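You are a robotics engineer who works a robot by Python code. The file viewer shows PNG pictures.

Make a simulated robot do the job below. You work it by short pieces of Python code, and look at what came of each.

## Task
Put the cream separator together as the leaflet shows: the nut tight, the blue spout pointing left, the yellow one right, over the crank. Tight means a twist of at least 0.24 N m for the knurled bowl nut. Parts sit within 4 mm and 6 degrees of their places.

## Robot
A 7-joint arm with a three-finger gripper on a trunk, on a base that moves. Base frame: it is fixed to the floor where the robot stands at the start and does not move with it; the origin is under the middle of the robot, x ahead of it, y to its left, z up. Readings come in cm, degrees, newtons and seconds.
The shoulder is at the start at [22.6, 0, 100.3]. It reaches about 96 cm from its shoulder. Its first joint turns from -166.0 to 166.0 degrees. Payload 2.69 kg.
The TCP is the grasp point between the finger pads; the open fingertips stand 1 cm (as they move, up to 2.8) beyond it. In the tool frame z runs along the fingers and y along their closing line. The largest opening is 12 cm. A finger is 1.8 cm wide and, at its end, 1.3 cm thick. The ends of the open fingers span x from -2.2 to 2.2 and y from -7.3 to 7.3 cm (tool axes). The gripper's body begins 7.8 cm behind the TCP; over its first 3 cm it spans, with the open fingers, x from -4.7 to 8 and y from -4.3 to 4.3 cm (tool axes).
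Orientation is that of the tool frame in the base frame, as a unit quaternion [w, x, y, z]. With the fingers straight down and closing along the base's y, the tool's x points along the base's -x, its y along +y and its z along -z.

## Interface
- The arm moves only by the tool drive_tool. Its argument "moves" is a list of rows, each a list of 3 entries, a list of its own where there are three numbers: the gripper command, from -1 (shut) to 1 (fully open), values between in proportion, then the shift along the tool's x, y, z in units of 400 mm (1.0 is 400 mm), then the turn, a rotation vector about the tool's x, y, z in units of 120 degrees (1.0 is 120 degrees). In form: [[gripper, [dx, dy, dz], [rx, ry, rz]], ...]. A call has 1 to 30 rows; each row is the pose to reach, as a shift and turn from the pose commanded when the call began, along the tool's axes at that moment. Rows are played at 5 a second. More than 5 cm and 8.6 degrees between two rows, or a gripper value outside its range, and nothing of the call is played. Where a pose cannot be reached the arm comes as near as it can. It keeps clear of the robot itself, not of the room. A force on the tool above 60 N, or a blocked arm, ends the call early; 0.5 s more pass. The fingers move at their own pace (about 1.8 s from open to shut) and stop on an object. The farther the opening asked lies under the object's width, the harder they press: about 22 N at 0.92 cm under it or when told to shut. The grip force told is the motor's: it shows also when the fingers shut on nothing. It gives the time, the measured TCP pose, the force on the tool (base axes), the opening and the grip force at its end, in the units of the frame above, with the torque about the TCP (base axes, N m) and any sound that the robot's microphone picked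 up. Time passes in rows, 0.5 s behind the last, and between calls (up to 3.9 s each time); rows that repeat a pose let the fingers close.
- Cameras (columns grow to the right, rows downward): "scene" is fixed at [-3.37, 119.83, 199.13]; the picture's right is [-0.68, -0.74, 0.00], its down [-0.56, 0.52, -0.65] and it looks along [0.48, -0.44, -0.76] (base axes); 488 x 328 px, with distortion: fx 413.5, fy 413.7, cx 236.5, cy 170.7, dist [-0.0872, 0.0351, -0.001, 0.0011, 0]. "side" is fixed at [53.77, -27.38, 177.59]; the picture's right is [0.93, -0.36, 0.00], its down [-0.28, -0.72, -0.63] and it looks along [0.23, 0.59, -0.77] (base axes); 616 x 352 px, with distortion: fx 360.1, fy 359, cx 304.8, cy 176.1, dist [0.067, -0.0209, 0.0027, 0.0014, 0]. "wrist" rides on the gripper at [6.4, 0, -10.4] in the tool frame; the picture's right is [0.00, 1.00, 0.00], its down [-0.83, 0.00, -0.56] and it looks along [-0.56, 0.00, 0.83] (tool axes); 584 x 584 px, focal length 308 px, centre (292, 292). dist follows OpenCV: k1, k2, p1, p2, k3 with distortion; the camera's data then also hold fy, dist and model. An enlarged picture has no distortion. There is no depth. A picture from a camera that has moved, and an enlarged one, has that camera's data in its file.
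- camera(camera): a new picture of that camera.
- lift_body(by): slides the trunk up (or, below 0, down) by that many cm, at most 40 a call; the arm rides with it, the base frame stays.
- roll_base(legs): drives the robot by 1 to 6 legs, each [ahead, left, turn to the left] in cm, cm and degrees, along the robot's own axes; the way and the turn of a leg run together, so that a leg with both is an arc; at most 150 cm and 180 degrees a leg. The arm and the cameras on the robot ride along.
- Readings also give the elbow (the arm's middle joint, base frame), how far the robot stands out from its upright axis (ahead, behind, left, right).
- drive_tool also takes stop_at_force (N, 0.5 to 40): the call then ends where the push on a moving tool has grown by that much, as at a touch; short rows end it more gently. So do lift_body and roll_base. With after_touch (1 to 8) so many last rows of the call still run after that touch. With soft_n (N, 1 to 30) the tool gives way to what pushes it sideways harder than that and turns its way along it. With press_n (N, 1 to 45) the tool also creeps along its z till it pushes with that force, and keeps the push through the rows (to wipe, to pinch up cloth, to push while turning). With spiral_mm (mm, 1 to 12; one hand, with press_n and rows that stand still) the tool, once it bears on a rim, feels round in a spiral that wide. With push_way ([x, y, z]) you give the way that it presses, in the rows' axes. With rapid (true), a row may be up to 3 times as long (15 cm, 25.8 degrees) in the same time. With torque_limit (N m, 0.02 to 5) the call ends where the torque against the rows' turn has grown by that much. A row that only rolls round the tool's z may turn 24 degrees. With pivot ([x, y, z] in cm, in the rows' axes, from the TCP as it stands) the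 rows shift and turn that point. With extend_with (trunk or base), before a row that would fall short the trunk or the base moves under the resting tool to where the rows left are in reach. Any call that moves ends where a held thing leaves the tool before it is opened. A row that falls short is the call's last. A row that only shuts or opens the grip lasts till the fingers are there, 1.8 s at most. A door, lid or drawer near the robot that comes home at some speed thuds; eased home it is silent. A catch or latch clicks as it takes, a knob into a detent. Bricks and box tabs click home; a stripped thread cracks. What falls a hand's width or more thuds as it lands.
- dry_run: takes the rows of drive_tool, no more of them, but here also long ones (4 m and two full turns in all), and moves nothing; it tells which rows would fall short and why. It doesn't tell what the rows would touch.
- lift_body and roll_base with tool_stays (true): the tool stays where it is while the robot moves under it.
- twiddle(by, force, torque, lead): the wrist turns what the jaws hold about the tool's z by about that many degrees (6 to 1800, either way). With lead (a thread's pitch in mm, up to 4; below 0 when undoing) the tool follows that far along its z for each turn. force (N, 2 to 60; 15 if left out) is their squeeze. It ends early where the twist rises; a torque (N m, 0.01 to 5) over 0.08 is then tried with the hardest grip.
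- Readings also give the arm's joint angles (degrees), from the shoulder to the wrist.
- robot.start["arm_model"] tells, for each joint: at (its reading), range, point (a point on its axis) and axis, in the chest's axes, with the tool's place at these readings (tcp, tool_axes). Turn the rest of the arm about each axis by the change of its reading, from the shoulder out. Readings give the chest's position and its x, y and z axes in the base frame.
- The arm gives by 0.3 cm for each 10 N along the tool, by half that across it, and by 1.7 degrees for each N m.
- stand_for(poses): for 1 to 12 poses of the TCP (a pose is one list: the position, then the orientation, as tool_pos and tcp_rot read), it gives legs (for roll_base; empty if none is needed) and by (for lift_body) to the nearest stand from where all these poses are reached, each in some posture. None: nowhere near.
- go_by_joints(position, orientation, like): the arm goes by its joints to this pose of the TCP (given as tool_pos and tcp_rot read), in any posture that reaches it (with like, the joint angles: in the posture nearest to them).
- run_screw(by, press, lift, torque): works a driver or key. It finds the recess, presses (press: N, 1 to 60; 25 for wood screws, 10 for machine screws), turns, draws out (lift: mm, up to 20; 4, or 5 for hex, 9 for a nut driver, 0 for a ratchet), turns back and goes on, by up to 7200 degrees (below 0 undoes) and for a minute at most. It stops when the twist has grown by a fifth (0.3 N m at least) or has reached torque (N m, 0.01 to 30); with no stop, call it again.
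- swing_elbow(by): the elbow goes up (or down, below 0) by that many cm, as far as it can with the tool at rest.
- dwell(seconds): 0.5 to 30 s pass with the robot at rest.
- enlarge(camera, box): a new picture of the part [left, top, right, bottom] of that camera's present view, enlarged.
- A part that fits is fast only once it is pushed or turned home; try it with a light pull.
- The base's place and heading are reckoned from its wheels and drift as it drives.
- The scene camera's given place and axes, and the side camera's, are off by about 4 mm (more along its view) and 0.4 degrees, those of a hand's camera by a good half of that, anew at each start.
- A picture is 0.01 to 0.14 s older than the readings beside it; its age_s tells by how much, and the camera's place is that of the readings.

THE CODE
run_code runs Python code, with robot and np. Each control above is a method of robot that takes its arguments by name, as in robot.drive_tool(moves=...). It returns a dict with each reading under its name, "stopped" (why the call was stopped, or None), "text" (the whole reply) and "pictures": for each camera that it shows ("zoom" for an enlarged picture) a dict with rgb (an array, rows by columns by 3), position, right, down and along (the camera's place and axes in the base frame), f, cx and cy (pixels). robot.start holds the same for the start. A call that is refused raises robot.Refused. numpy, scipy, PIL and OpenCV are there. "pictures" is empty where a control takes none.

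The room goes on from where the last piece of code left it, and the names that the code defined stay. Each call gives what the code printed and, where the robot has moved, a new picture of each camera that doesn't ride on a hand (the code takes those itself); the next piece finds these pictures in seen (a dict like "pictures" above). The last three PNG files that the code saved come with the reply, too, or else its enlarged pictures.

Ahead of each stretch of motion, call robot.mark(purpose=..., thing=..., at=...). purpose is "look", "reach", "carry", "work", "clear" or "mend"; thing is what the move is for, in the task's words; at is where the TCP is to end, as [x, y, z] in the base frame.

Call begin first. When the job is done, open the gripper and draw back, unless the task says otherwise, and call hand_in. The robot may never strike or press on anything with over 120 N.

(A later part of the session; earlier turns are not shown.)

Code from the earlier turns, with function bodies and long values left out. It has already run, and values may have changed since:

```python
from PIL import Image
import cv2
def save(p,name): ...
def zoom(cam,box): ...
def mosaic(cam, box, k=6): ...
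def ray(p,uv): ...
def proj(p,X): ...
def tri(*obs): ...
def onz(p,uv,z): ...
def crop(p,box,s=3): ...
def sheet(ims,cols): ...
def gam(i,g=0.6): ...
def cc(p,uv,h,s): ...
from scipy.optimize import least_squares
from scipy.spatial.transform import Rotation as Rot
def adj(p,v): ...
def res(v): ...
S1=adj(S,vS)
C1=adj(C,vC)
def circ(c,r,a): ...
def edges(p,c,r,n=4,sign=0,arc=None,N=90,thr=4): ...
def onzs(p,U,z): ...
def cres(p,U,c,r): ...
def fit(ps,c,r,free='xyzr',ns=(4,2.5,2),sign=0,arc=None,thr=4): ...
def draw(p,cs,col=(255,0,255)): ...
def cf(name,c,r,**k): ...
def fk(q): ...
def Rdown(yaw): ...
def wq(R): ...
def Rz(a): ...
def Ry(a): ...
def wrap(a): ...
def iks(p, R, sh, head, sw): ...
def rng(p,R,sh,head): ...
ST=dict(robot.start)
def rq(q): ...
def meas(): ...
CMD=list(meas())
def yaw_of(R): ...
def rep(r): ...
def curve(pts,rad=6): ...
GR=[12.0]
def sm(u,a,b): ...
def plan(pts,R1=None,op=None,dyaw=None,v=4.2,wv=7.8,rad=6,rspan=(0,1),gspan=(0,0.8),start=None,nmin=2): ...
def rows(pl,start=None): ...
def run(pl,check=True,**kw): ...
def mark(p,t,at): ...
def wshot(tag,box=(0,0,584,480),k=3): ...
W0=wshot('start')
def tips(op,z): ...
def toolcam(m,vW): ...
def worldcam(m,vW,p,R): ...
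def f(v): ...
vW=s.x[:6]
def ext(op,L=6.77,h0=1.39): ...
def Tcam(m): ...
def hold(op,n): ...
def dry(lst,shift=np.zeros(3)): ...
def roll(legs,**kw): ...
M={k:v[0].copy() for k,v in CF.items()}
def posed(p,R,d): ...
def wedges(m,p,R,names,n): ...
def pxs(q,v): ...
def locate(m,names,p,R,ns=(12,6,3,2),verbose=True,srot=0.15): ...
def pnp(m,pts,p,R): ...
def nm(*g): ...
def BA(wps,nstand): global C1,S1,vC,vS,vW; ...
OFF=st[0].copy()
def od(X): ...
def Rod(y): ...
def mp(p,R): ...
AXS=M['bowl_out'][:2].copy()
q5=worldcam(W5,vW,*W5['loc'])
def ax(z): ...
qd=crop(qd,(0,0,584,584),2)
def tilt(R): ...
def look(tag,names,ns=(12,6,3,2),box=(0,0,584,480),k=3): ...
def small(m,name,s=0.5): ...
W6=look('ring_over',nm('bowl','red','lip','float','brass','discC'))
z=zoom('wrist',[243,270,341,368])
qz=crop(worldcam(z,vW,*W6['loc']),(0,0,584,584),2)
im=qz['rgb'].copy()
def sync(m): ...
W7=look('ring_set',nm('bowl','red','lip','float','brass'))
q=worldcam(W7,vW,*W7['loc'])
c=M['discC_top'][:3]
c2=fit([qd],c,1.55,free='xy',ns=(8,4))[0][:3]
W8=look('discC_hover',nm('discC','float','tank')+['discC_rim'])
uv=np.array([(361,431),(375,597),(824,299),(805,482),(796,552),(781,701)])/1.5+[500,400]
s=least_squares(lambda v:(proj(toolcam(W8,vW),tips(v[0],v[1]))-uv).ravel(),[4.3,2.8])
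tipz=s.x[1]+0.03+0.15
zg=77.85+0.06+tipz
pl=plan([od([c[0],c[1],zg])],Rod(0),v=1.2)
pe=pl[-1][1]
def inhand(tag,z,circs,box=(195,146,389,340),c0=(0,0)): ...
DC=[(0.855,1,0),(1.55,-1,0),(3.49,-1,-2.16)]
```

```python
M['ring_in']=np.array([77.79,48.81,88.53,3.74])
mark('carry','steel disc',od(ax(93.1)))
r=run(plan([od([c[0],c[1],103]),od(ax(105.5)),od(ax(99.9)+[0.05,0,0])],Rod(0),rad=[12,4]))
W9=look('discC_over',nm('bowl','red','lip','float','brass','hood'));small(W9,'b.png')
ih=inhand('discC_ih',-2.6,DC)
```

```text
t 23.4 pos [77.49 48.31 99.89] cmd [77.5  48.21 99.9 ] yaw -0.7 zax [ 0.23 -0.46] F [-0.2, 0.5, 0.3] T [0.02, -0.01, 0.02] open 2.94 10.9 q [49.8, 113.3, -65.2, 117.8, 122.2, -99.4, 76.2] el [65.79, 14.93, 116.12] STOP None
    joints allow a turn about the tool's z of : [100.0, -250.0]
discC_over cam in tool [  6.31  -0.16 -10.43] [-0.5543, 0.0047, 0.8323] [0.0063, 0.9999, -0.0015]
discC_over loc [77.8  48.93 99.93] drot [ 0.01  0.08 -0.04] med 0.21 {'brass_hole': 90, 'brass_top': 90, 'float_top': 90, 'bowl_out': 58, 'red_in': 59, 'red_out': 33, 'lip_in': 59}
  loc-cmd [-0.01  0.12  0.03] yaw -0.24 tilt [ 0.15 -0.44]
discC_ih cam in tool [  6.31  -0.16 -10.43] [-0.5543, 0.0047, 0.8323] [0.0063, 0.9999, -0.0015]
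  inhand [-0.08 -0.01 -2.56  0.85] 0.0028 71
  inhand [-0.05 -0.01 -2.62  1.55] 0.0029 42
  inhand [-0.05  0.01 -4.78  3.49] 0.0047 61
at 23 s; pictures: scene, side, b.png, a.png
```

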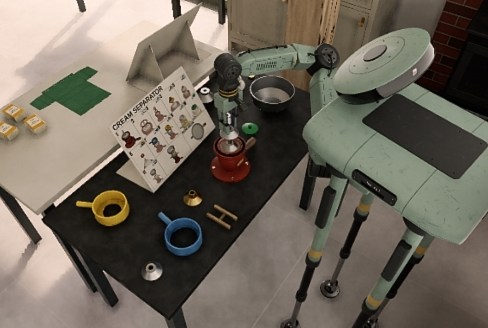

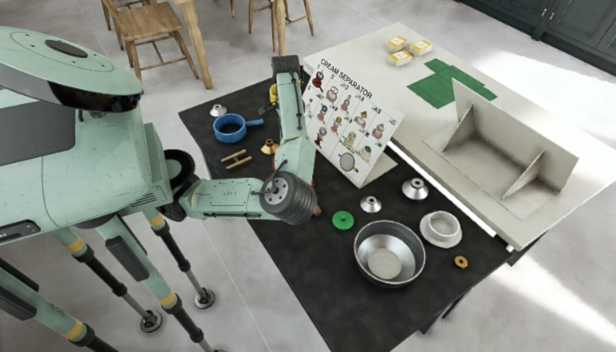

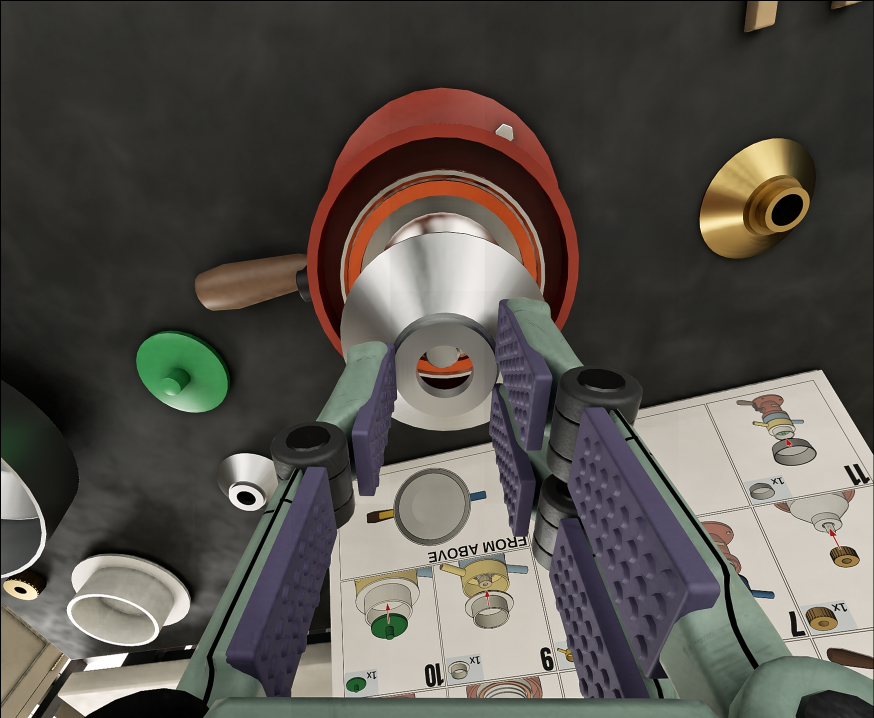

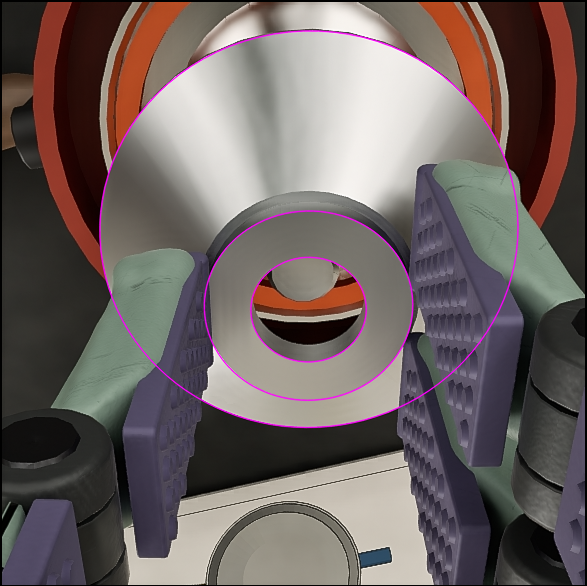

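```python
sync(W9)
r=run(plan([od(ax(99.2)+[0.055,0,0]),od(ax(93.0)+[0.055,0,0])],Rod(0),v=1.0,rad=0.2,rspan=(0,0.12)),stop_at_force=6)
ih=inhand('discC_ih2',-2.6,DC)
W10=look('discC_down',nm('bowl','red','lip','float','brass'));small(W10,'b.png')
```

```text
t 27.0 pos [77.23 48.15 93.13] cmd [77.23 48.15 93.13] yaw -0.0 zax [-0.34  0.  ] F [-0.4, -0.3, 0.5] T [0.05, 0.0, -0.01] open 2.94 11.6 q [50.3, 108.5, -71.8, 123.8, 115.8, -94.0, 77.3] el [66.44, 13.85, 112.81] STOP stopped in row 10: the force on the tool changed by as much as was asked; the commanded pose now lies on the row's line, as far along as the tool got
    joints allow a turn about the tool's z of : [100.0, -250.0]
    stopped in row 10 : the force on the tool changed by as much as was asked; the commanded pose now lies on the row's line, as far along as the tool got
discC_ih2 cam in tool [  6.09  -0.24 -10.54] [-0.5557, 0.0031, 0.8314] [0.0031, 1.0, -0.0017]
  inhand [-0.12 -0.01 -2.44  0.85] 0.0027 56
  inhand [-0.05 -0.01 -2.59  1.55] 0.0032 48
  inhand [-0.05 -0.01 -4.71  3.49] 0.0041 40
discC_down cam in tool [  6.09  -0.24 -10.54] [-0.5557, 0.0031, 0.8314] [0.0031, 1.0, -0.0017]
discC_down loc [77.75 48.77 93.26] drot [ 0.07  0.02 -0.2 ] med 0.23 {'brass_hole': 53, 'brass_top': 50, 'float_top': 90, 'bowl_out': 63, 'red_in': 63, 'red_out': 42, 'lip_in': 63}
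  loc-cmd [0.21 0.02 0.13] yaw 0.29 tilt [-0.36  0.06]
at 27 s; pictures: scene, side, a.png, b.png
```

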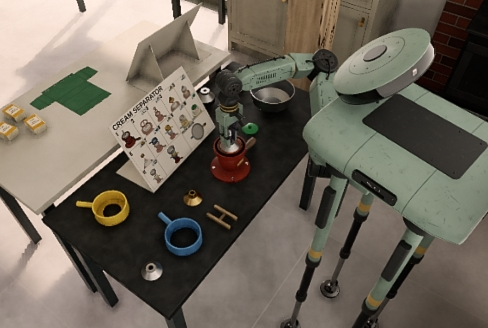

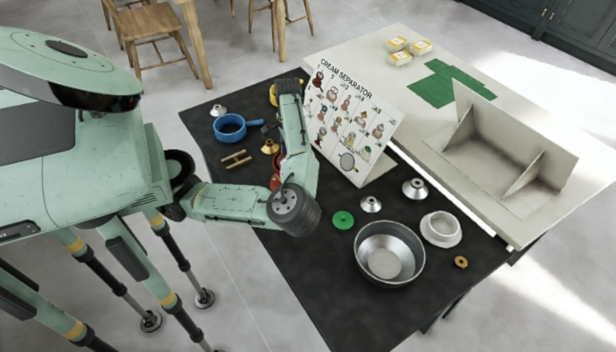

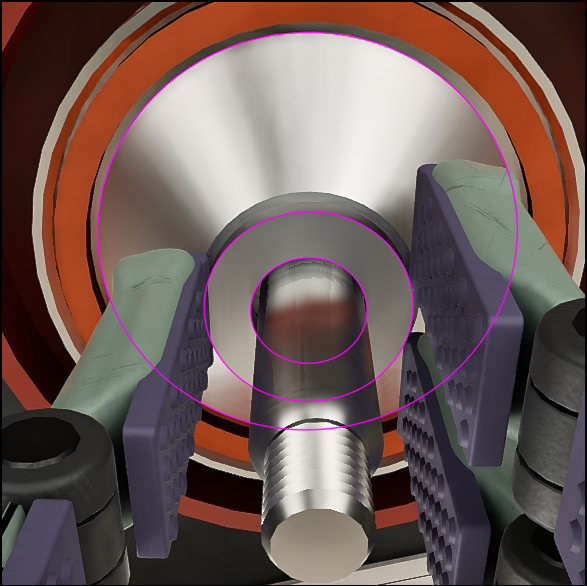

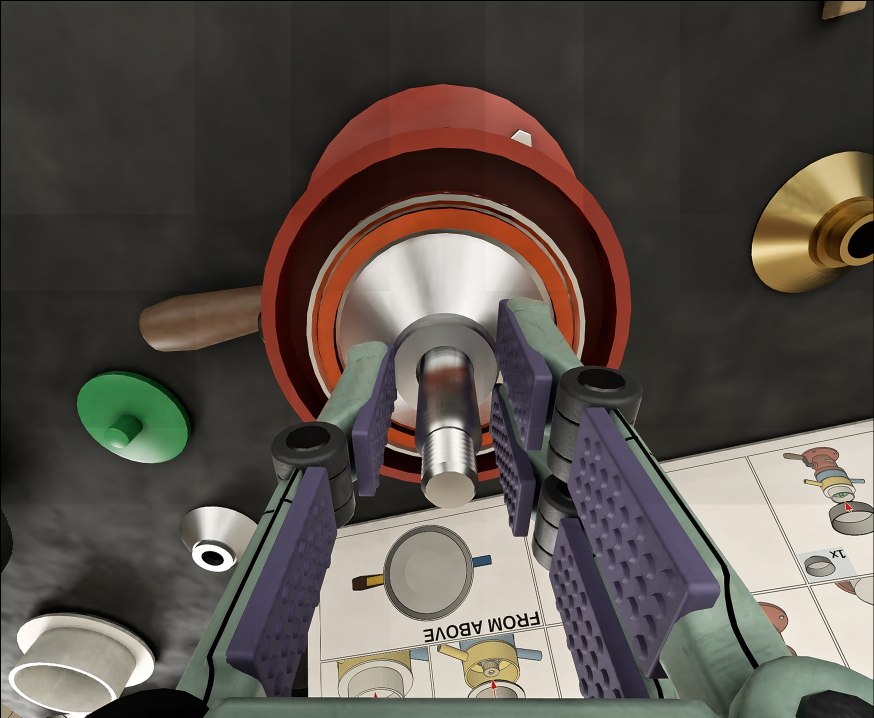

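```python
def syncp(m,R=None):
    CMD[0]=od(m['loc'][0])
    if R is not None:CMD[1]=R
syncp(W10,Rod(0))
mark('clear','steel disc',od(ax(101)))
r=run(hold(4.3,2))
W11=look('discC_set',nm('bowl','red','lip','float','brass'))
def seat(m,z,circs):
    q=worldcam(m,vW,*m['loc'])
    for r_,sg,dz in circs:
        v,e,E=fit([q],ax(z+dz),r_,free='xyz',ns=(12,6,3),sign=sg);print('  seat',v,round(e,4),len(E[0]))
seat(W11,90.6,DC)
c=M['discB_top'][:3]
mark('reach','steel disc',od([c[0],c[1],80.85]))
r=run(plan([od(ax(104)),od([c[0],c[1],100]),od([c[0],c[1],83])],Rod(0),op=4.3,rad=[6,12]))
W12=look('discB_hover',nm('discB','float','hood','cov')+['discB_rim']);small(W12,'a.png')
```

```text
t 28.0 pos [77.24 48.12 93.12] cmd [77.44 48.17 93.26] yaw -0.0 zax [-0.34  0.  ] F [-0.2, -0.2, 0.5] T [-0.02, 0.03, -0.01] open 4.35 0.1 q [50.4, 108.5, -71.8, 123.8, 115.8, -94.1, 77.2] el [66.54, 13.99, 113.01] STOP None
    mean force : [0.18, -0.04, -0.04]
    joints allow a turn about the tool's z of : [100.0, -250.0]
discC_set cam in tool [  6.09  -0.24 -10.55] [-0.5554, 0.0031, 0.8316] [0.0032, 1.0, -0.0017]
discC_set loc [77.77 48.75 93.26] drot [ 0.07  0.03 -0.2 ] med 0.24 {'brass_hole': 52, 'brass_top': 50, 'float_top': 90, 'bowl_out': 62, 'red_in': 65, 'red_out': 47, 'lip_in': 59}
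  loc-cmd [ 0.01 -0.02 -0.01] yaw 0.29 tilt [-0.38  0.06]
  seat [77.62 48.76 90.82  0.85] 0.0025 56
  seat [77.69 48.77 90.67  1.55] 0.0035 54
  seat [77.69 48.76 88.53  3.49] 0.0031 46
t 31.5 pos [99.49 30.23 82.87] cmd [99.43 30.17 83.  ] yaw -0.0 zax [-0.34  0.  ] F [-0.9, 0.3, 0.5] T [-0.02, 0.04, 0.02] open 4.35 0.0 q [49.9, 94.8, -85.9, 84.7, 94.6, -94.8, 35.1] el [68.03, 12.76, 103.3] STOP None
    joints allow a turn about the tool's z of : [140.0, -200.0]
discB_hover cam in tool [  6.44   0.01 -10.57] [-0.5559, 0.003, 0.8313] [0.002, 1.0, -0.0023]
discB_hover loc [99.84 31.11 82.91] drot [ 0.09 -0.05 -0.21] med 0.28 {'discB_hole': 90, 'discB_top': 76, 'hood_hole': 23, 'hood_top': 35, 'cov_out': 42, 'cov_in': 49, 'discB_rim': 67}
  loc-cmd [-0.06  0.14 -0.09] yaw 0.28 tilt [-0.29  0.08]
at 31 s; pictures: scene, side, a.png
```

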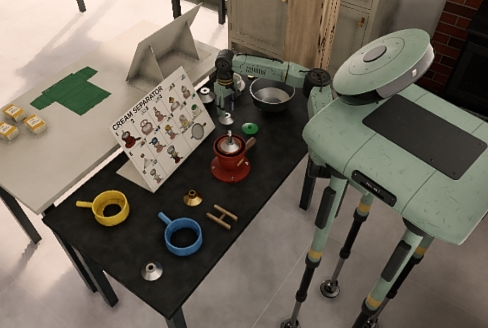

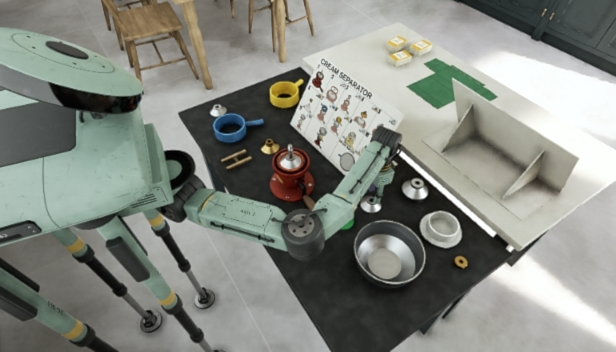

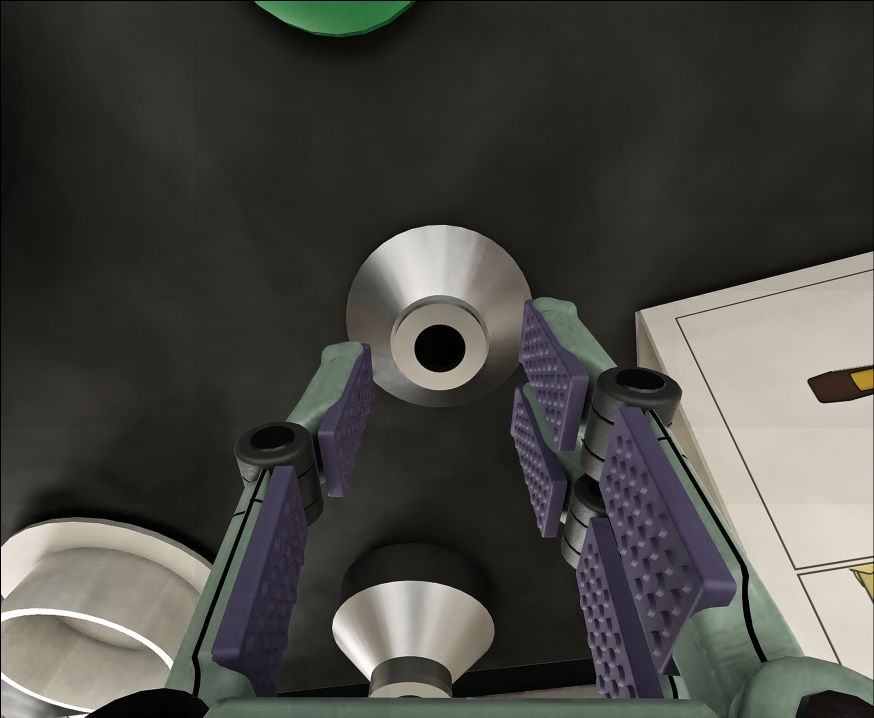

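```python
def grip(c,zg,R,o1):
    o0=GR[0];pl=plan([od([c[0],c[1],zg])],R,v=1.2);pe=pl[-1][1]
    return run(pl+[(o0,pe,R),(o1,pe,R),(o1,pe,R)])
sync(W12)
r=grip(c,80.82,Rod(0),2.4)
ih=inhand('discB_grip',-2.6,DC)
assert 2.8<r['opening']<3.1 and r['finger_force']>6 and ih[1][2]>-2.75
mark('carry','steel disc',od(ax(94.1)))
r=run(plan([od([c[0],c[1],103]),od(ax(105.5)),od(ax(99.9)-[ih[1][0],0,0])],Rod(0),rad=[12,4]))
W13=look('discB_over',nm('bowl','red','lip','float','brass','hood'));small(W13,'b.png')
ih=inhand('discB_ih',-2.6,DC)
```

```text
t 33.8 pos [99.67 30.06 80.87] cmd [99.43 30.17 80.82] yaw -0.7 zax [0.34 0.11] F [0.0, -0.4, 1.4] T [0.02, -0.01, 0.0] open 2.96 10.1 q [50.3, 92.9, -86.9, 85.4, 92.5, -93.0, 35.7] el [67.91, 12.14, 102.05] STOP None
    mean force : [0.07, -0.11, 0.01]
    joints allow a turn about the tool's z of : [150.0, -200.0]
discB_grip cam in tool [  6.48   0.03 -10.53] [-0.5552, 0.003, 0.8317] [0.0064, 1.0, 0.0005]
  inhand [-0.19 -0.01 -2.54  0.85] 0.0002 90
  inhand [-0.14 -0.   -2.63  1.55] 0.0025 87
  inhand [-0.17 -0.01 -4.76  3.49] 0.0039 63
t 37.2 pos [77.63 48.19 99.78] cmd [77.59 48.21 99.9 ] yaw -0.6 zax [-0.11  0.12] F [0.0, -0.2, -0.1] T [-0.02, 0.01, 0.02] open 2.96 10.8 q [50.0, 112.9, -65.3, 117.6, 122.1, -99.2, 75.8] el [65.58, 14.97, 115.84] STOP None
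    joints allow a turn about the tool's z of : [100.0, -250.0]
discB_over cam in tool [  6.29   0.01 -10.36] [-0.5572, 0.0027, 0.8304] [0.0034, 1.0, -0.001]
discB_over loc [77.98 48.86 99.76] drot [ 0.02 -0.03 -0.13] med 0.21 {'brass_hole': 90, 'brass_top': 90, 'float_top': 90, 'bowl_out': 58, 'red_in': 60, 'red_out': 36, 'lip_in': 56}
  loc-cmd [ 0.08  0.05 -0.14] yaw -0.21 tilt [-0.09  0.14]
discB_ih cam in tool [  6.29   0.01 -10.36] [-0.5572, 0.0027, 0.8304] [0.0034, 1.0, -0.001]
  inhand [-0.19 -0.01 -2.53  0.85] 0.0028 76
  inhand [-0.13 -0.   -2.64  1.55] 0.0028 44
  inhand [-0.16 -0.01 -4.76  3.49] 0.0048 63
at 37 s; pictures: scene, side, b.png, a.png
```

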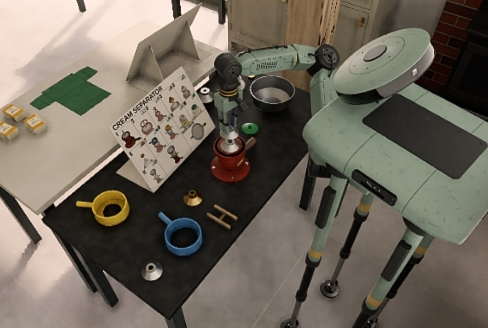

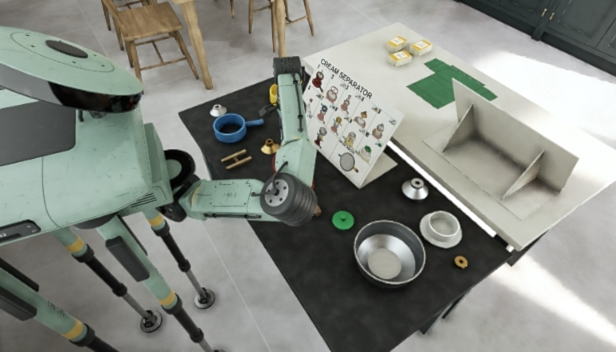

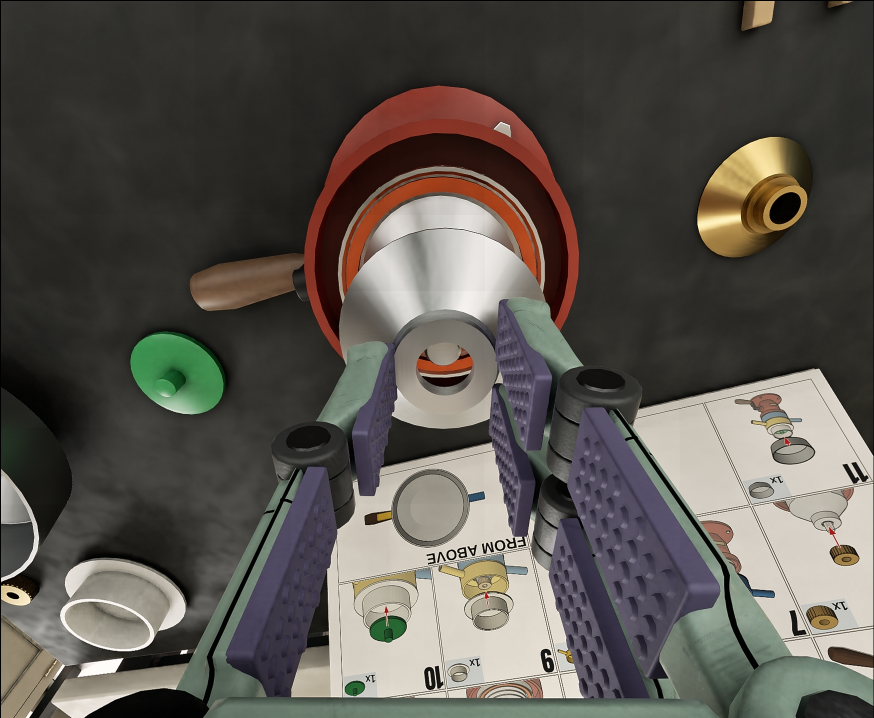

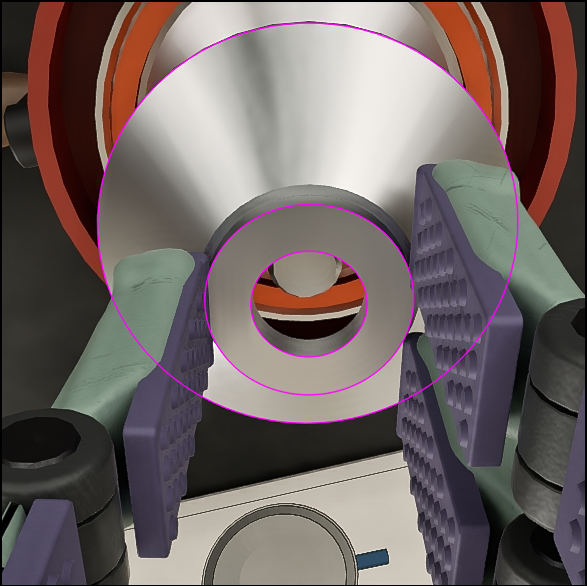

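```python
def down(z0,z1,off,R,v=1.0,F=6):
    o=np.array([off[0],off[1],0.]);r=run(plan([od(ax(z0)+o),od(ax(z1)+o)],R,v=v,rad=0.2,rspan=(0,0.12)),stop_at_force=F);CMD[1]=R;return r
SEP=nm('bowl','red','lip','float','brass')
syncp(W13)
r=down(99.1,94.03,(0.15,0),Rod(0))
W14=look('discB_down',SEP);seat(W14,91.5,DC)
assert W14['loc'][0][2]<94.4
syncp(W14)
mark('clear','steel disc',od(ax(101)))
r=run(hold(4.3,2))
W15=look('discB_set',SEP);seat(W15,91.5,DC);small(W15,'a.png')
```

```text
t 40.1 pos [77.53 48.17 94.08] cmd [77.6  48.21 94.03] yaw -0.6 zax [-0.11  0.12] F [-0.7, -0.6, -0.7] T [0.02, -0.01, 0.0] open 2.96 10.3 q [50.4, 109.3, -71.1, 122.9, 116.6, -94.3, 77.2] el [66.44, 14.19, 113.19] STOP None
    joints allow a turn about the tool's z of : [100.0, -250.0]
discB_down cam in tool [  6.09  -0.19 -10.45] [-0.5567, 0.0022, 0.8307] [0.0037, 1.0, -0.0002]
discB_down loc [77.98 48.79 94.07] drot [ 0.05  0.03 -0.1 ] med 0.24 {'brass_hole': 70, 'brass_top': 62, 'float_top': 90, 'bowl_out': 64, 'red_in': 66, 'red_out': 43, 'lip_in': 62}
  loc-cmd [ 0.07 -0.03  0.04] yaw -0.19 tilt [-0.15  0.16]
  seat [77.76 48.79 91.58  0.85] 0.0029 48
  seat [77.83 48.79 91.47  1.55] 0.0039 50
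  seat [77.81 48.79 89.31  3.49] 0.004 53
t 41.1 pos [77.53 48.19 94.11] cmd [77.67 48.18 94.07] yaw -0.6 zax [0.   0.11] F [0.1, -0.3, -0.6] T [0.0, 0.01, 0.0] open 4.32 0.1 q [50.4, 109.3, -71.1, 123.0, 116.5, -94.3, 77.3] el [66.44, 14.19, 113.19] STOP None
    mean force : [-0.1, 0.11, -0.01]
    joints allow a turn about the tool's z of : [100.0, -250.0]
discB_set cam in tool [  6.09  -0.19 -10.45] [-0.5564, 0.0019, 0.8309] [0.0037, 1.0, 0.0001]
discB_set loc [77.98 48.81 94.1 ] drot [ 0.02  0.03 -0.13] med 0.23 {'brass_hole': 70, 'brass_top': 61, 'float_top': 90, 'bowl_out': 62, 'red_in': 64, 'red_out': 46, 'lip_in': 60}
  loc-cmd [-0.    0.02  0.03] yaw -0.21 tilt [-0.03  0.14]
  seat [77.64 48.8  91.8   0.85] 0.017 51
  seat [77.78 48.81 91.41  1.55] 0.0049 52
  seat [77.79 48.8  89.21  3.49] 0.0036 55
at 41 s; pictures: scene, side, a.png
```

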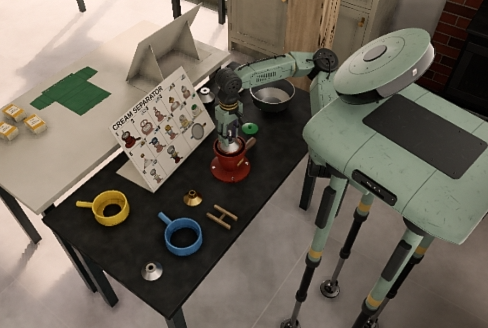

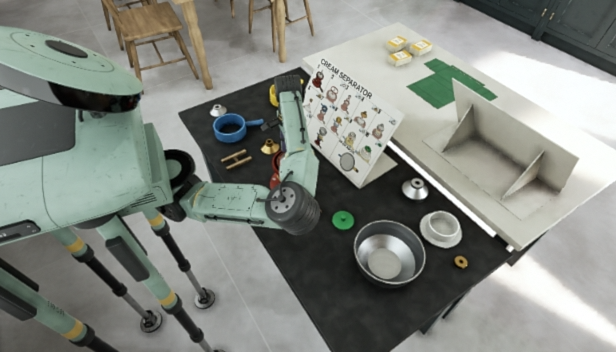

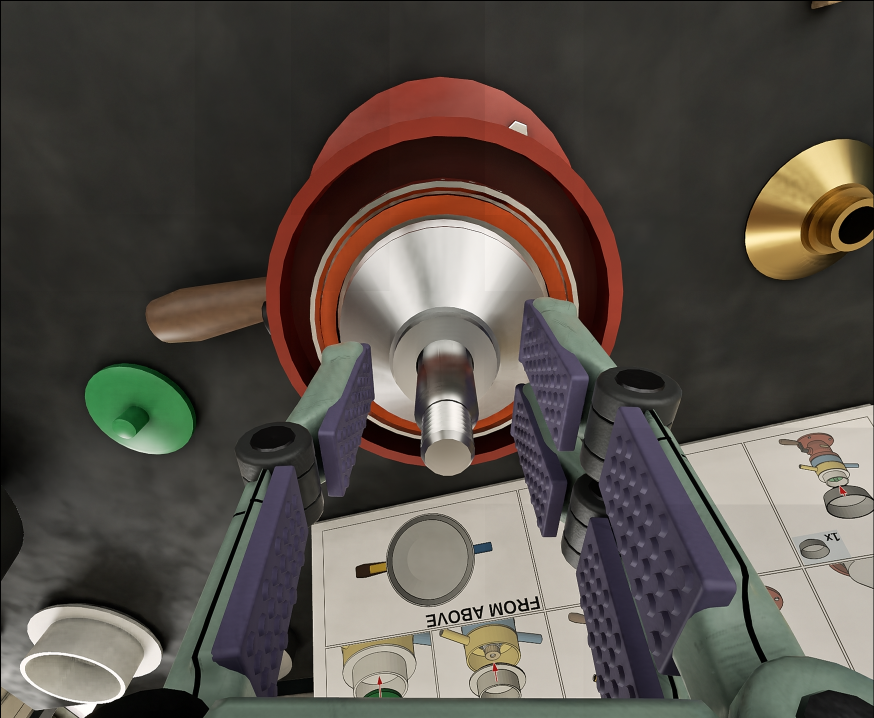

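```python
def segd(a,b,X):
    t=np.clip(((X-a)@(b-a))/((b-a)@(b-a)),0,1);return np.linalg.norm(a+t[:,None]*(b-a)-X,axis=1).min()
LF=[np.array([99.25,38.15,76]),np.array([87.85,78.7,76]),np.array([113.55,42.15,102.5])]
LEAF=np.array([LF[0]+a*(LF[1]-LF[0])+b*(LF[2]-LF[0]) for a in np.linspace(0,1,30) for b in np.linspace(0,1,22)])
def clear(pl,obs,sws=(80,95),sh=None):
    if sh is None:sh=np.array(ST['chest position'])+10*np.array(ST['chest axes'][0])
    for sw in sws:
        out=[]
        for o,p,R in pl:
            s=iks(p,R.as_matrix(),sh,ST['robot x, y, heading'][2],sw)
            if s is None:out.append((-99,-99,-99));continue
            Wp=p-R.as_matrix()[:,2]*23.54
            out.append([min(segd(sh,s[1],X),segd(s[1],Wp,X)) for X in(obs,LEAF)]+[segd(Wp,p,LEAF)])
        out=np.array(out);print(' sw',sw,'axis dist: arm-sep %.1f arm-leaf %.1f hand-leaf %.1f'%tuple(out.min(0)),'end q',np.round(s[0]) if s else None,np.round(s[1]) if s else None)
c=M['discA_top'][:3]
pl=plan([od(ax(105)+[0.2,0,0]),od([c[0],c[1],101]),od([c[0],c[1],83])],Rod(0),op=4.3,rad=[6,12]);clear(pl,ax(96)[None]);print(len(pl))
mark('reach','steel disc',od([c[0],c[1],80.85]))
r=run(pl)
W16=look('discA_hover',nm('discA','blue','yel')+['discA_rim']);small(W16,'a.png')
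```

```text
sw 80 axis dist: arm-sep 18.6 arm-leaf 34.0 hand-leaf 25.0 end q [-37. 100. -95.  71. 101. -89. 107.] [ 69.  62. 107.]
 sw 95 axis dist: arm-sep 15.4 arm-leaf 32.2 hand-leaf 25.0 end q [-37.  92. -83.  71.  89. -97. 108.] [ 69.  62. 102.]
21
t 45.7 pos [61.94 97.43 83.01] cmd [61.96 97.35 83.  ] yaw -0.6 zax [0.   0.11] F [0.2, 0.0, 1.4] T [-0.01, 0.01, -0.02] open 4.32 0.0 q [-36.9, 101.3, -96.0, 70.2, 102.7, -88.2, 106.8] el [68.66, 61.81, 106.77] STOP None
    joints allow a turn about the tool's z of : [80.0, -280.0]
discA_hover cam in tool [  6.26  -0.24 -10.41] [-0.5557, 0.0006, 0.8314] [0.0032, 1.0, 0.0014]
discA_hover loc [61.93 97.97 83.06] drot [-0.16  0.1  -0.2 ] med 0.26 {'discA_hole': 90, 'discA_top': 68, 'blue_out': 40, 'blue_in': 40, 'discA_rim': 71}
  loc-cmd [0.07 0.15 0.06] yaw -0.28 tilt [-0.1  -0.04]
at 46 s; pictures: scene, side, a.png
```

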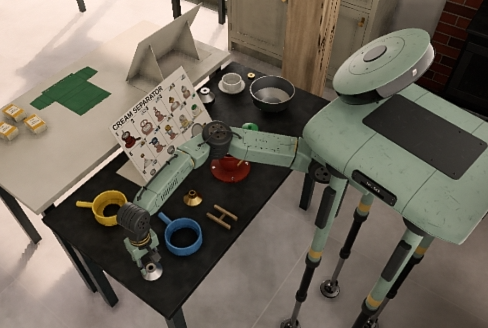

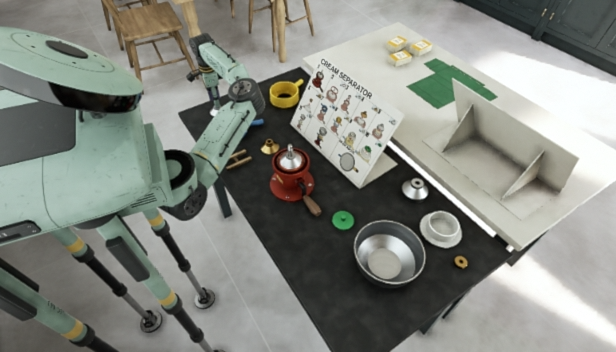

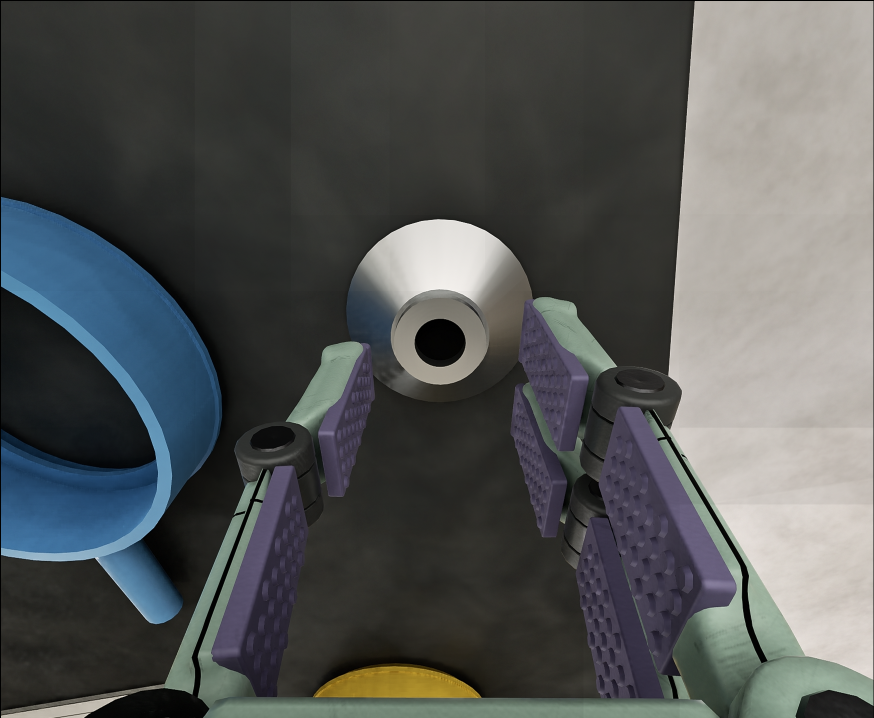

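```python
syncp(W16)
r=grip(c,80.82,Rod(0),2.4)
ih=inhand('discA_grip',-2.6,DC)
assert 2.8<r['opening']<3.1 and r['finger_force']>6 and ih[1][2]>-2.78
mark('carry','steel disc',od(ax(94.7)))
pl=plan([od([c[0],c[1],103]),od(ax(105.5)),od(ax(99.9)-[ih[1][0],0,0])],Rod(0),rad=[12,4]);clear(pl,ax(96)[None]);r=run(pl)
W17=look('discA_over',SEP);small(W17,'b.png')
ih=inhand('discA_ih',-2.6,DC)
```

```text
t 47.8 pos [61.94 97.22 80.82] cmd [61.96 97.35 80.82] yaw -0.6 zax [0. 0.] F [1.0, 0.9, 0.7] T [0.01, 0.02, -0.03] open 2.98 10.8 q [-36.3, 99.5, -96.7, 71.6, 101.1, -86.7, 107.5] el [69.36, 61.64, 105.87] STOP None
    mean force : [-0.04, 0.14, 0.05]
    joints allow a turn about the tool's z of : [80.0, -280.0]
discA_grip cam in tool [  6.3   -0.12 -10.56] [-0.5563, 0.0038, 0.831] [0.0046, 1.0, -0.0015]
  inhand [-0.15 -0.   -2.51  0.85] 0.0003 90
  inhand [-0.1   0.   -2.61  1.55] 0.0027 76
  inhand [-0.11 -0.   -4.74  3.49] 0.0035 61
 sw 80 axis dist: arm-sep 18.1 arm-leaf 33.4 hand-leaf 27.5 end q [ 50. 114. -65. 118. 123. -99.  75.] [ 65.  15. 116.]
 sw 95 axis dist: arm-sep 16.1 arm-leaf 31.7 hand-leaf 27.5 end q [  44.  102.  -59.  118.  117. -110.   82.] [ 69.  16. 110.]
t 52.2 pos [77.39 48.1  99.62] cmd [77.55 48.21 99.9 ] yaw -0.5 zax [0. 0.] F [1.0, 0.4, -0.4] T [0.01, -0.01, -0.01] open 2.98 10.7 q [47.5, 107.8, -62.7, 117.9, 119.4, -104.0, 78.9] el [67.48, 14.94, 112.92] STOP None
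    joints allow a turn about the tool's z of : [100.0, -250.0]
discA_over cam in tool [  6.2    0.02 -10.58] [-0.5567, 0.0028, 0.8307] [0.0037, 1.0, -0.0009]
discA_over loc [77.8  48.79 99.76] drot [ 0.04  0.   -0.17] med 0.22 {'brass_hole': 90, 'brass_top': 90, 'float_top': 90, 'bowl_out': 59, 'red_in': 61, 'red_out': 35, 'lip_in': 57}
  loc-cmd [-0.06 -0.02 -0.14] yaw -0.14 tilt [-0.    0.04]
discA_ih cam in tool [  6.2    0.02 -10.58] [-0.5567, 0.0028, 0.8307] [0.0037, 1.0, -0.0009]
  inhand [-0.15 -0.   -2.51  0.85] 0.0015 66
  inhand [-0.09  0.   -2.64  1.55] 0.0021 43
  inhand [-0.11 -0.01 -4.74  3.49] 0.0036 61
at 52 s; pictures: scene, side, b.png, a.png
```

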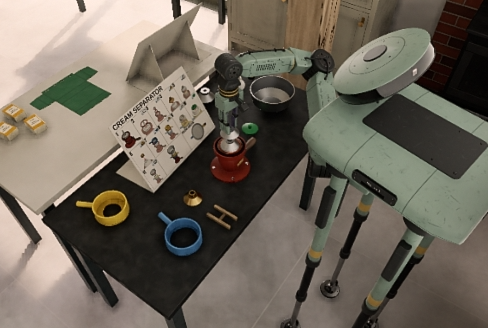

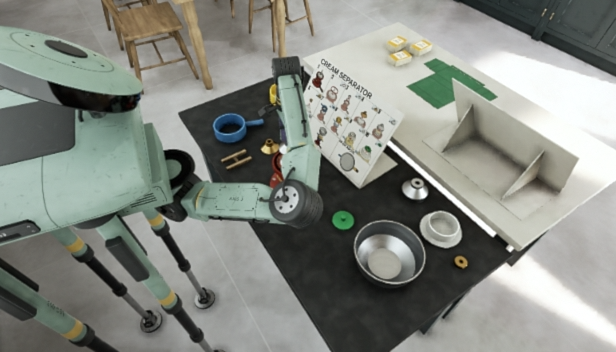

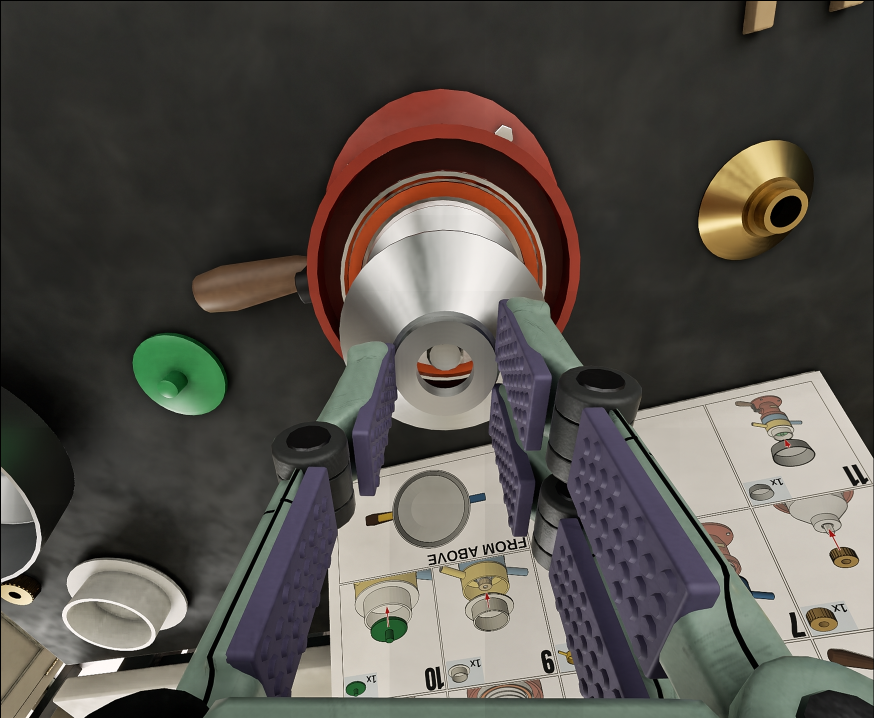

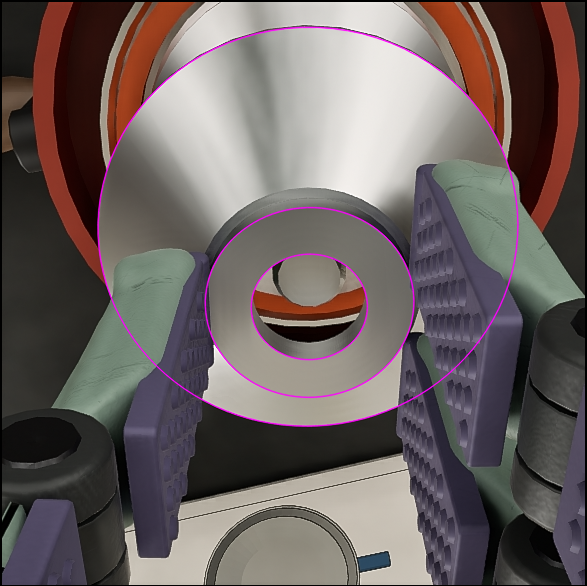

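```python
syncp(W17)
r=down(99.1,94.68,(0.08,0),Rod(0))
W18=look('discA_down',SEP);seat(W18,92.1,DC[1:])
assert W18['loc'][0][2]<95.05
syncp(W18)
mark('clear','steel disc',od(ax(101)))
r=run(hold(4.0,2))
W19=look('discA_set',SEP);seat(W19,92.1,DC[1:]);small(W19,'a.png')
c=M['brass_top'][:3]
pl=plan([od(ax(104)+[0.1,0,0]),od([c[0],c[1],100]),od([c[0],c[1],84])],Rod(0),op=4.0,rad=[6,12]);clear(pl+[(4,od([c[0],c[1],81.3]),Rod(0))],ax(96)[None],sws=(80,87,95));print(len(pl))
```

```text
t 54.8 pos [77.46 48.11 94.62] cmd [77.53 48.21 94.68] yaw -0.6 zax [0.   0.11] F [1.0, 0.3, -0.6] T [0.04, -0.02, 0.0] open 2.98 11.3 q [48.2, 103.7, -67.4, 122.7, 114.1, -100.6, 80.0] el [67.76, 14.01, 110.18] STOP None
    joints allow a turn about the tool's z of : [100.0, -250.0]
discA_down cam in tool [  6.25  -0.18 -10.51] [-0.5559, 0.0028, 0.8313] [0.0053, 1.0, 0.0002]
discA_down loc [77.85 48.72 94.72] drot [ 0.05  0.02 -0.12] med 0.22 {'brass_hole': 90, 'brass_top': 76, 'float_top': 90, 'bowl_out': 63, 'red_in': 65, 'red_out': 47, 'lip_in': 60}
  loc-cmd [ 0.01 -0.1   0.04] yaw -0.2 tilt [-0.02  0.16]
  seat [77.64 48.72 92.49  1.55] 0.0155 44
  seat [77.74 48.73 89.97  3.49] 0.004 58
t 55.6 pos [77.46 48.11 94.62] cmd [77.54 48.11 94.72] yaw -0.6 zax [0.   0.11] F [0.5, -0.3, 0.1] T [0.03, -0.03, 0.02] open 3.99 0.1 q [48.2, 103.7, -67.4, 122.7, 114.1, -100.6, 80.0] el [67.76, 14.01, 110.18] STOP None
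    mean force : [-0.08, 0.0, -0.2]
    joints allow a turn about the tool's z of : [100.0, -250.0]
discA_set cam in tool [  6.24  -0.18 -10.5 ] [-0.5557, 0.0027, 0.8314] [0.0053, 1.0, 0.0003]
discA_set loc [77.85 48.72 94.72] drot [ 0.04  0.04 -0.12] med 0.22 {'brass_hole': 90, 'brass_top': 75, 'float_top': 90, 'bowl_out': 60, 'red_in': 66, 'red_out': 47, 'lip_in': 59}
  loc-cmd [ 0.  0. -0.] yaw -0.2 tilt [-0.04  0.16]
  seat [77.74 48.73 92.1   1.55] 0.0063 53
  seat [77.74 48.73 89.92  3.49] 0.0037 58
 sw 80 axis dist: arm-sep 10.3 arm-leaf 26.6 hand-leaf 15.3 end q [ 14. 101. -91. 113. 100. -85.  99.] [ 77.  33. 107.]
 sw 87 axis dist: arm-sep 8.4 arm-leaf 26.6 hand-leaf 15.3 end q [ 14.  96. -87. 113.  96. -91.  99.] [ 78.  33. 104.]
 sw 95 axis dist: arm-sep 6.2 arm-leaf 26.6 hand-leaf 15.3 end q [ 13.  89. -83. 113.  92. -97. 100.] [ 78.  33. 100.]
13
at 56 s; pictures: scene, side, a.png
```

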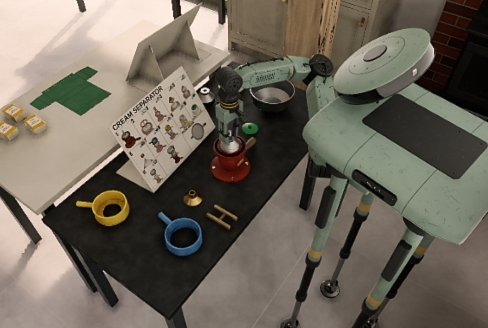

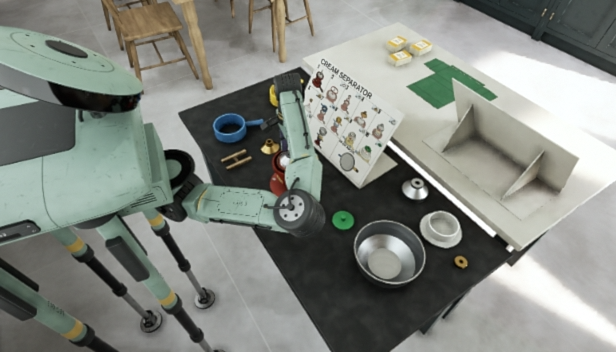

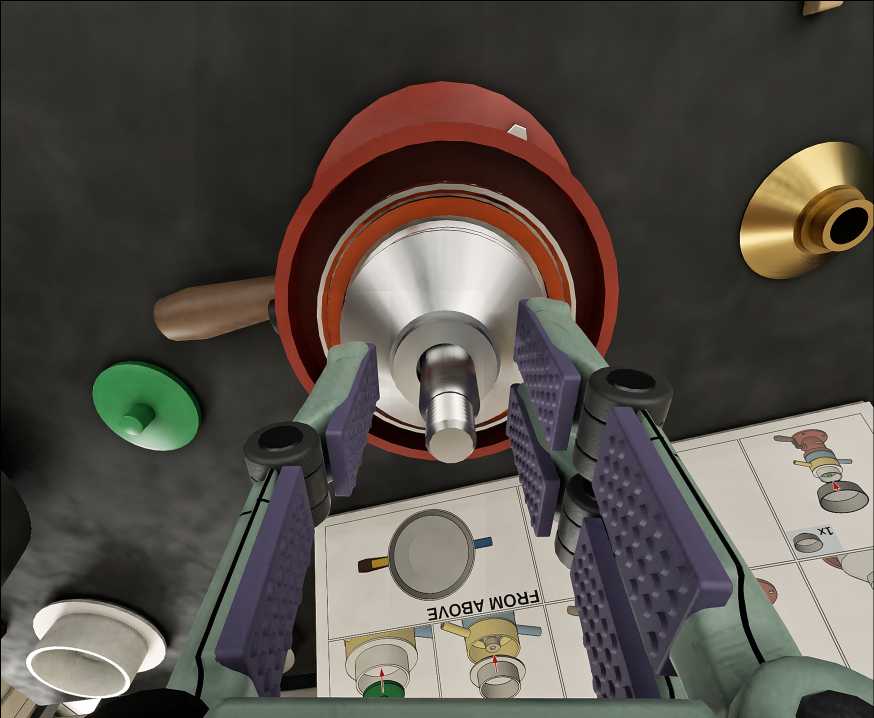

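```python
def topview(p,c,z,h,s=30):
    xs=np.arange(-h*s,h*s)/s;X=np.stack([c[0]-xs[:,None]+0*xs[None,:],c[1]-xs[None,:]+0*xs[:,None],np.full((len(xs),len(xs)),z)],-1)
    u=proj(p,X).astype(np.float32);return cv2.remap(p['rgb'],u[...,0],u[...,1],cv2.INTER_CUBIC)
for k,a,b,cc_ in(('blue',(404.5,307.5),(574,901.5),M['blue_out']),('yel',(636,66),(85,843),M['yel_out']),('crank',(737,855),(1114,471),M['red_out'])):
    X,e=tri((S1,a),(C1,b));d=X-cc_[:3];print(k,X,e,np.hypot(*d[:2]),np.degrees(np.arctan2(d[1],d[0])))
q16=worldcam(W16,vW,*W16['loc']);X,e=tri((S1,(404.5,307.5)),(C1,(574,901.5)),(q16,(332,1216)));d=X-M['blue_out'][:3];print(X,e,np.degrees(np.arctan2(d[1],d[0])))
B=[tri((S1,(380+271/3,390+781/3)),(C1,(840+466/3,390+902/3)),(q5,(1001,292)))[0],tri((S1,(380+516/3,390+1098/3)),(C1,(840+704/3,390+646/3)))[0]]
B+=[onz(S1,(380+922/3,390+886/3),B[0][2]),onz(C1,(840+130/3,390+721/3),B[0][2])]
for b in B:print(b,np.degrees(np.arctan2(b[1]-AXS[1],b[0]-AXS[0]))%90-45,np.hypot(*(b[:2]-AXS)))
t=M['tank_out'][:3]
o=[]
for z,r_,arc in((79.3,8.4,(100,260)),(76.9,4.7,None)):
    v,e,E=fit([S1],np.r_[t[:2],z],r_,free='zr',ns=(14,6,3),arc=arc);print('tank',v,e);o.append(v)
v,e,E=fit([C1],np.r_[t[:2],79.2],8.7,free='zr',ns=(8,4,3),arc=(-70,70),thr=1.5);print(v,e);o.append(v)
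for k in('blue','yel'):
    print(k,fit([S1,C1],np.r_[M[k+'_out'][:2],76.6],6.25,free='zr',ns=(6,4,3),arc=(-75,75),sign=-1)[:2])
print(fit([S1,C1],np.r_[M['blue_out'][:2],76.6],4.75,free='zr',ns=(6,4,3),arc=(130,230),sign=1)[:2],fit([S1,C1],np.r_[M['yel_out'][:2],76.6],3.3,free='zr',ns=(6,4,3),arc=(110,250),sign=1)[:2])
Image.fromarray(gam(sheet([draw(crop(S1,(930,880,1390,1320),2),o),draw(crop(C1,(1070,70,1380,350),3),o)],2))).save('a.png')
Image.fromarray(gam(crop(W0,(950,1080,1450,1400),3)['rgb'],0.45)).save('b.png')
```

```text
blue [77.31 82.9  77.42] [0.00930845369230379, 0.009308453692278836] 13.533210405029237 0.3705335337262931
yel [101.88 102.9   77.36] [0.0057372644885591234, 0.005737264488544467] 13.67508472521205 35.872344955810036
crank [81.26 32.68 78.04] [0.07256831084703176, 0.07256831084700899] 16.50547280615757 -77.74746316297656
[77.34 82.94 77.41] [0.02064180703853876, 0.05110408107253264, 0.06863254552481018] 0.5178268017016321
[72.2  52.38 77.4 ] 12.3440121948058 6.6005918193392
[74.18 43.24 77.37] 12.244704079426185 6.625216727386742
[83.33 45.22 77.4 ] 12.16630374703444 6.632131396677274
[81.29 54.37 77.4 ] 12.5628839888289 6.5780765791731035
tank [93.22  9.83 79.48  8.29] 0.01008418123196364
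tank [93.22  9.83 76.94  4.89] 0.005993723006779028
[93.22  9.83 79.4   8.64] 0.020355231613432778
blue (array([63.78, 82.81, 76.62,  6.29]), 0.006745502835882711)
yel (array([90.8 , 94.89, 76.63,  6.29]), 0.007094818384777213)
(array([63.78, 82.81, 76.65,  4.82]), 0.00971094968043662) (array([90.8 , 94.89, 77.01,  3.33]), 0.04463615398544407)
at 56 s; pictures: a.png, b.png
```

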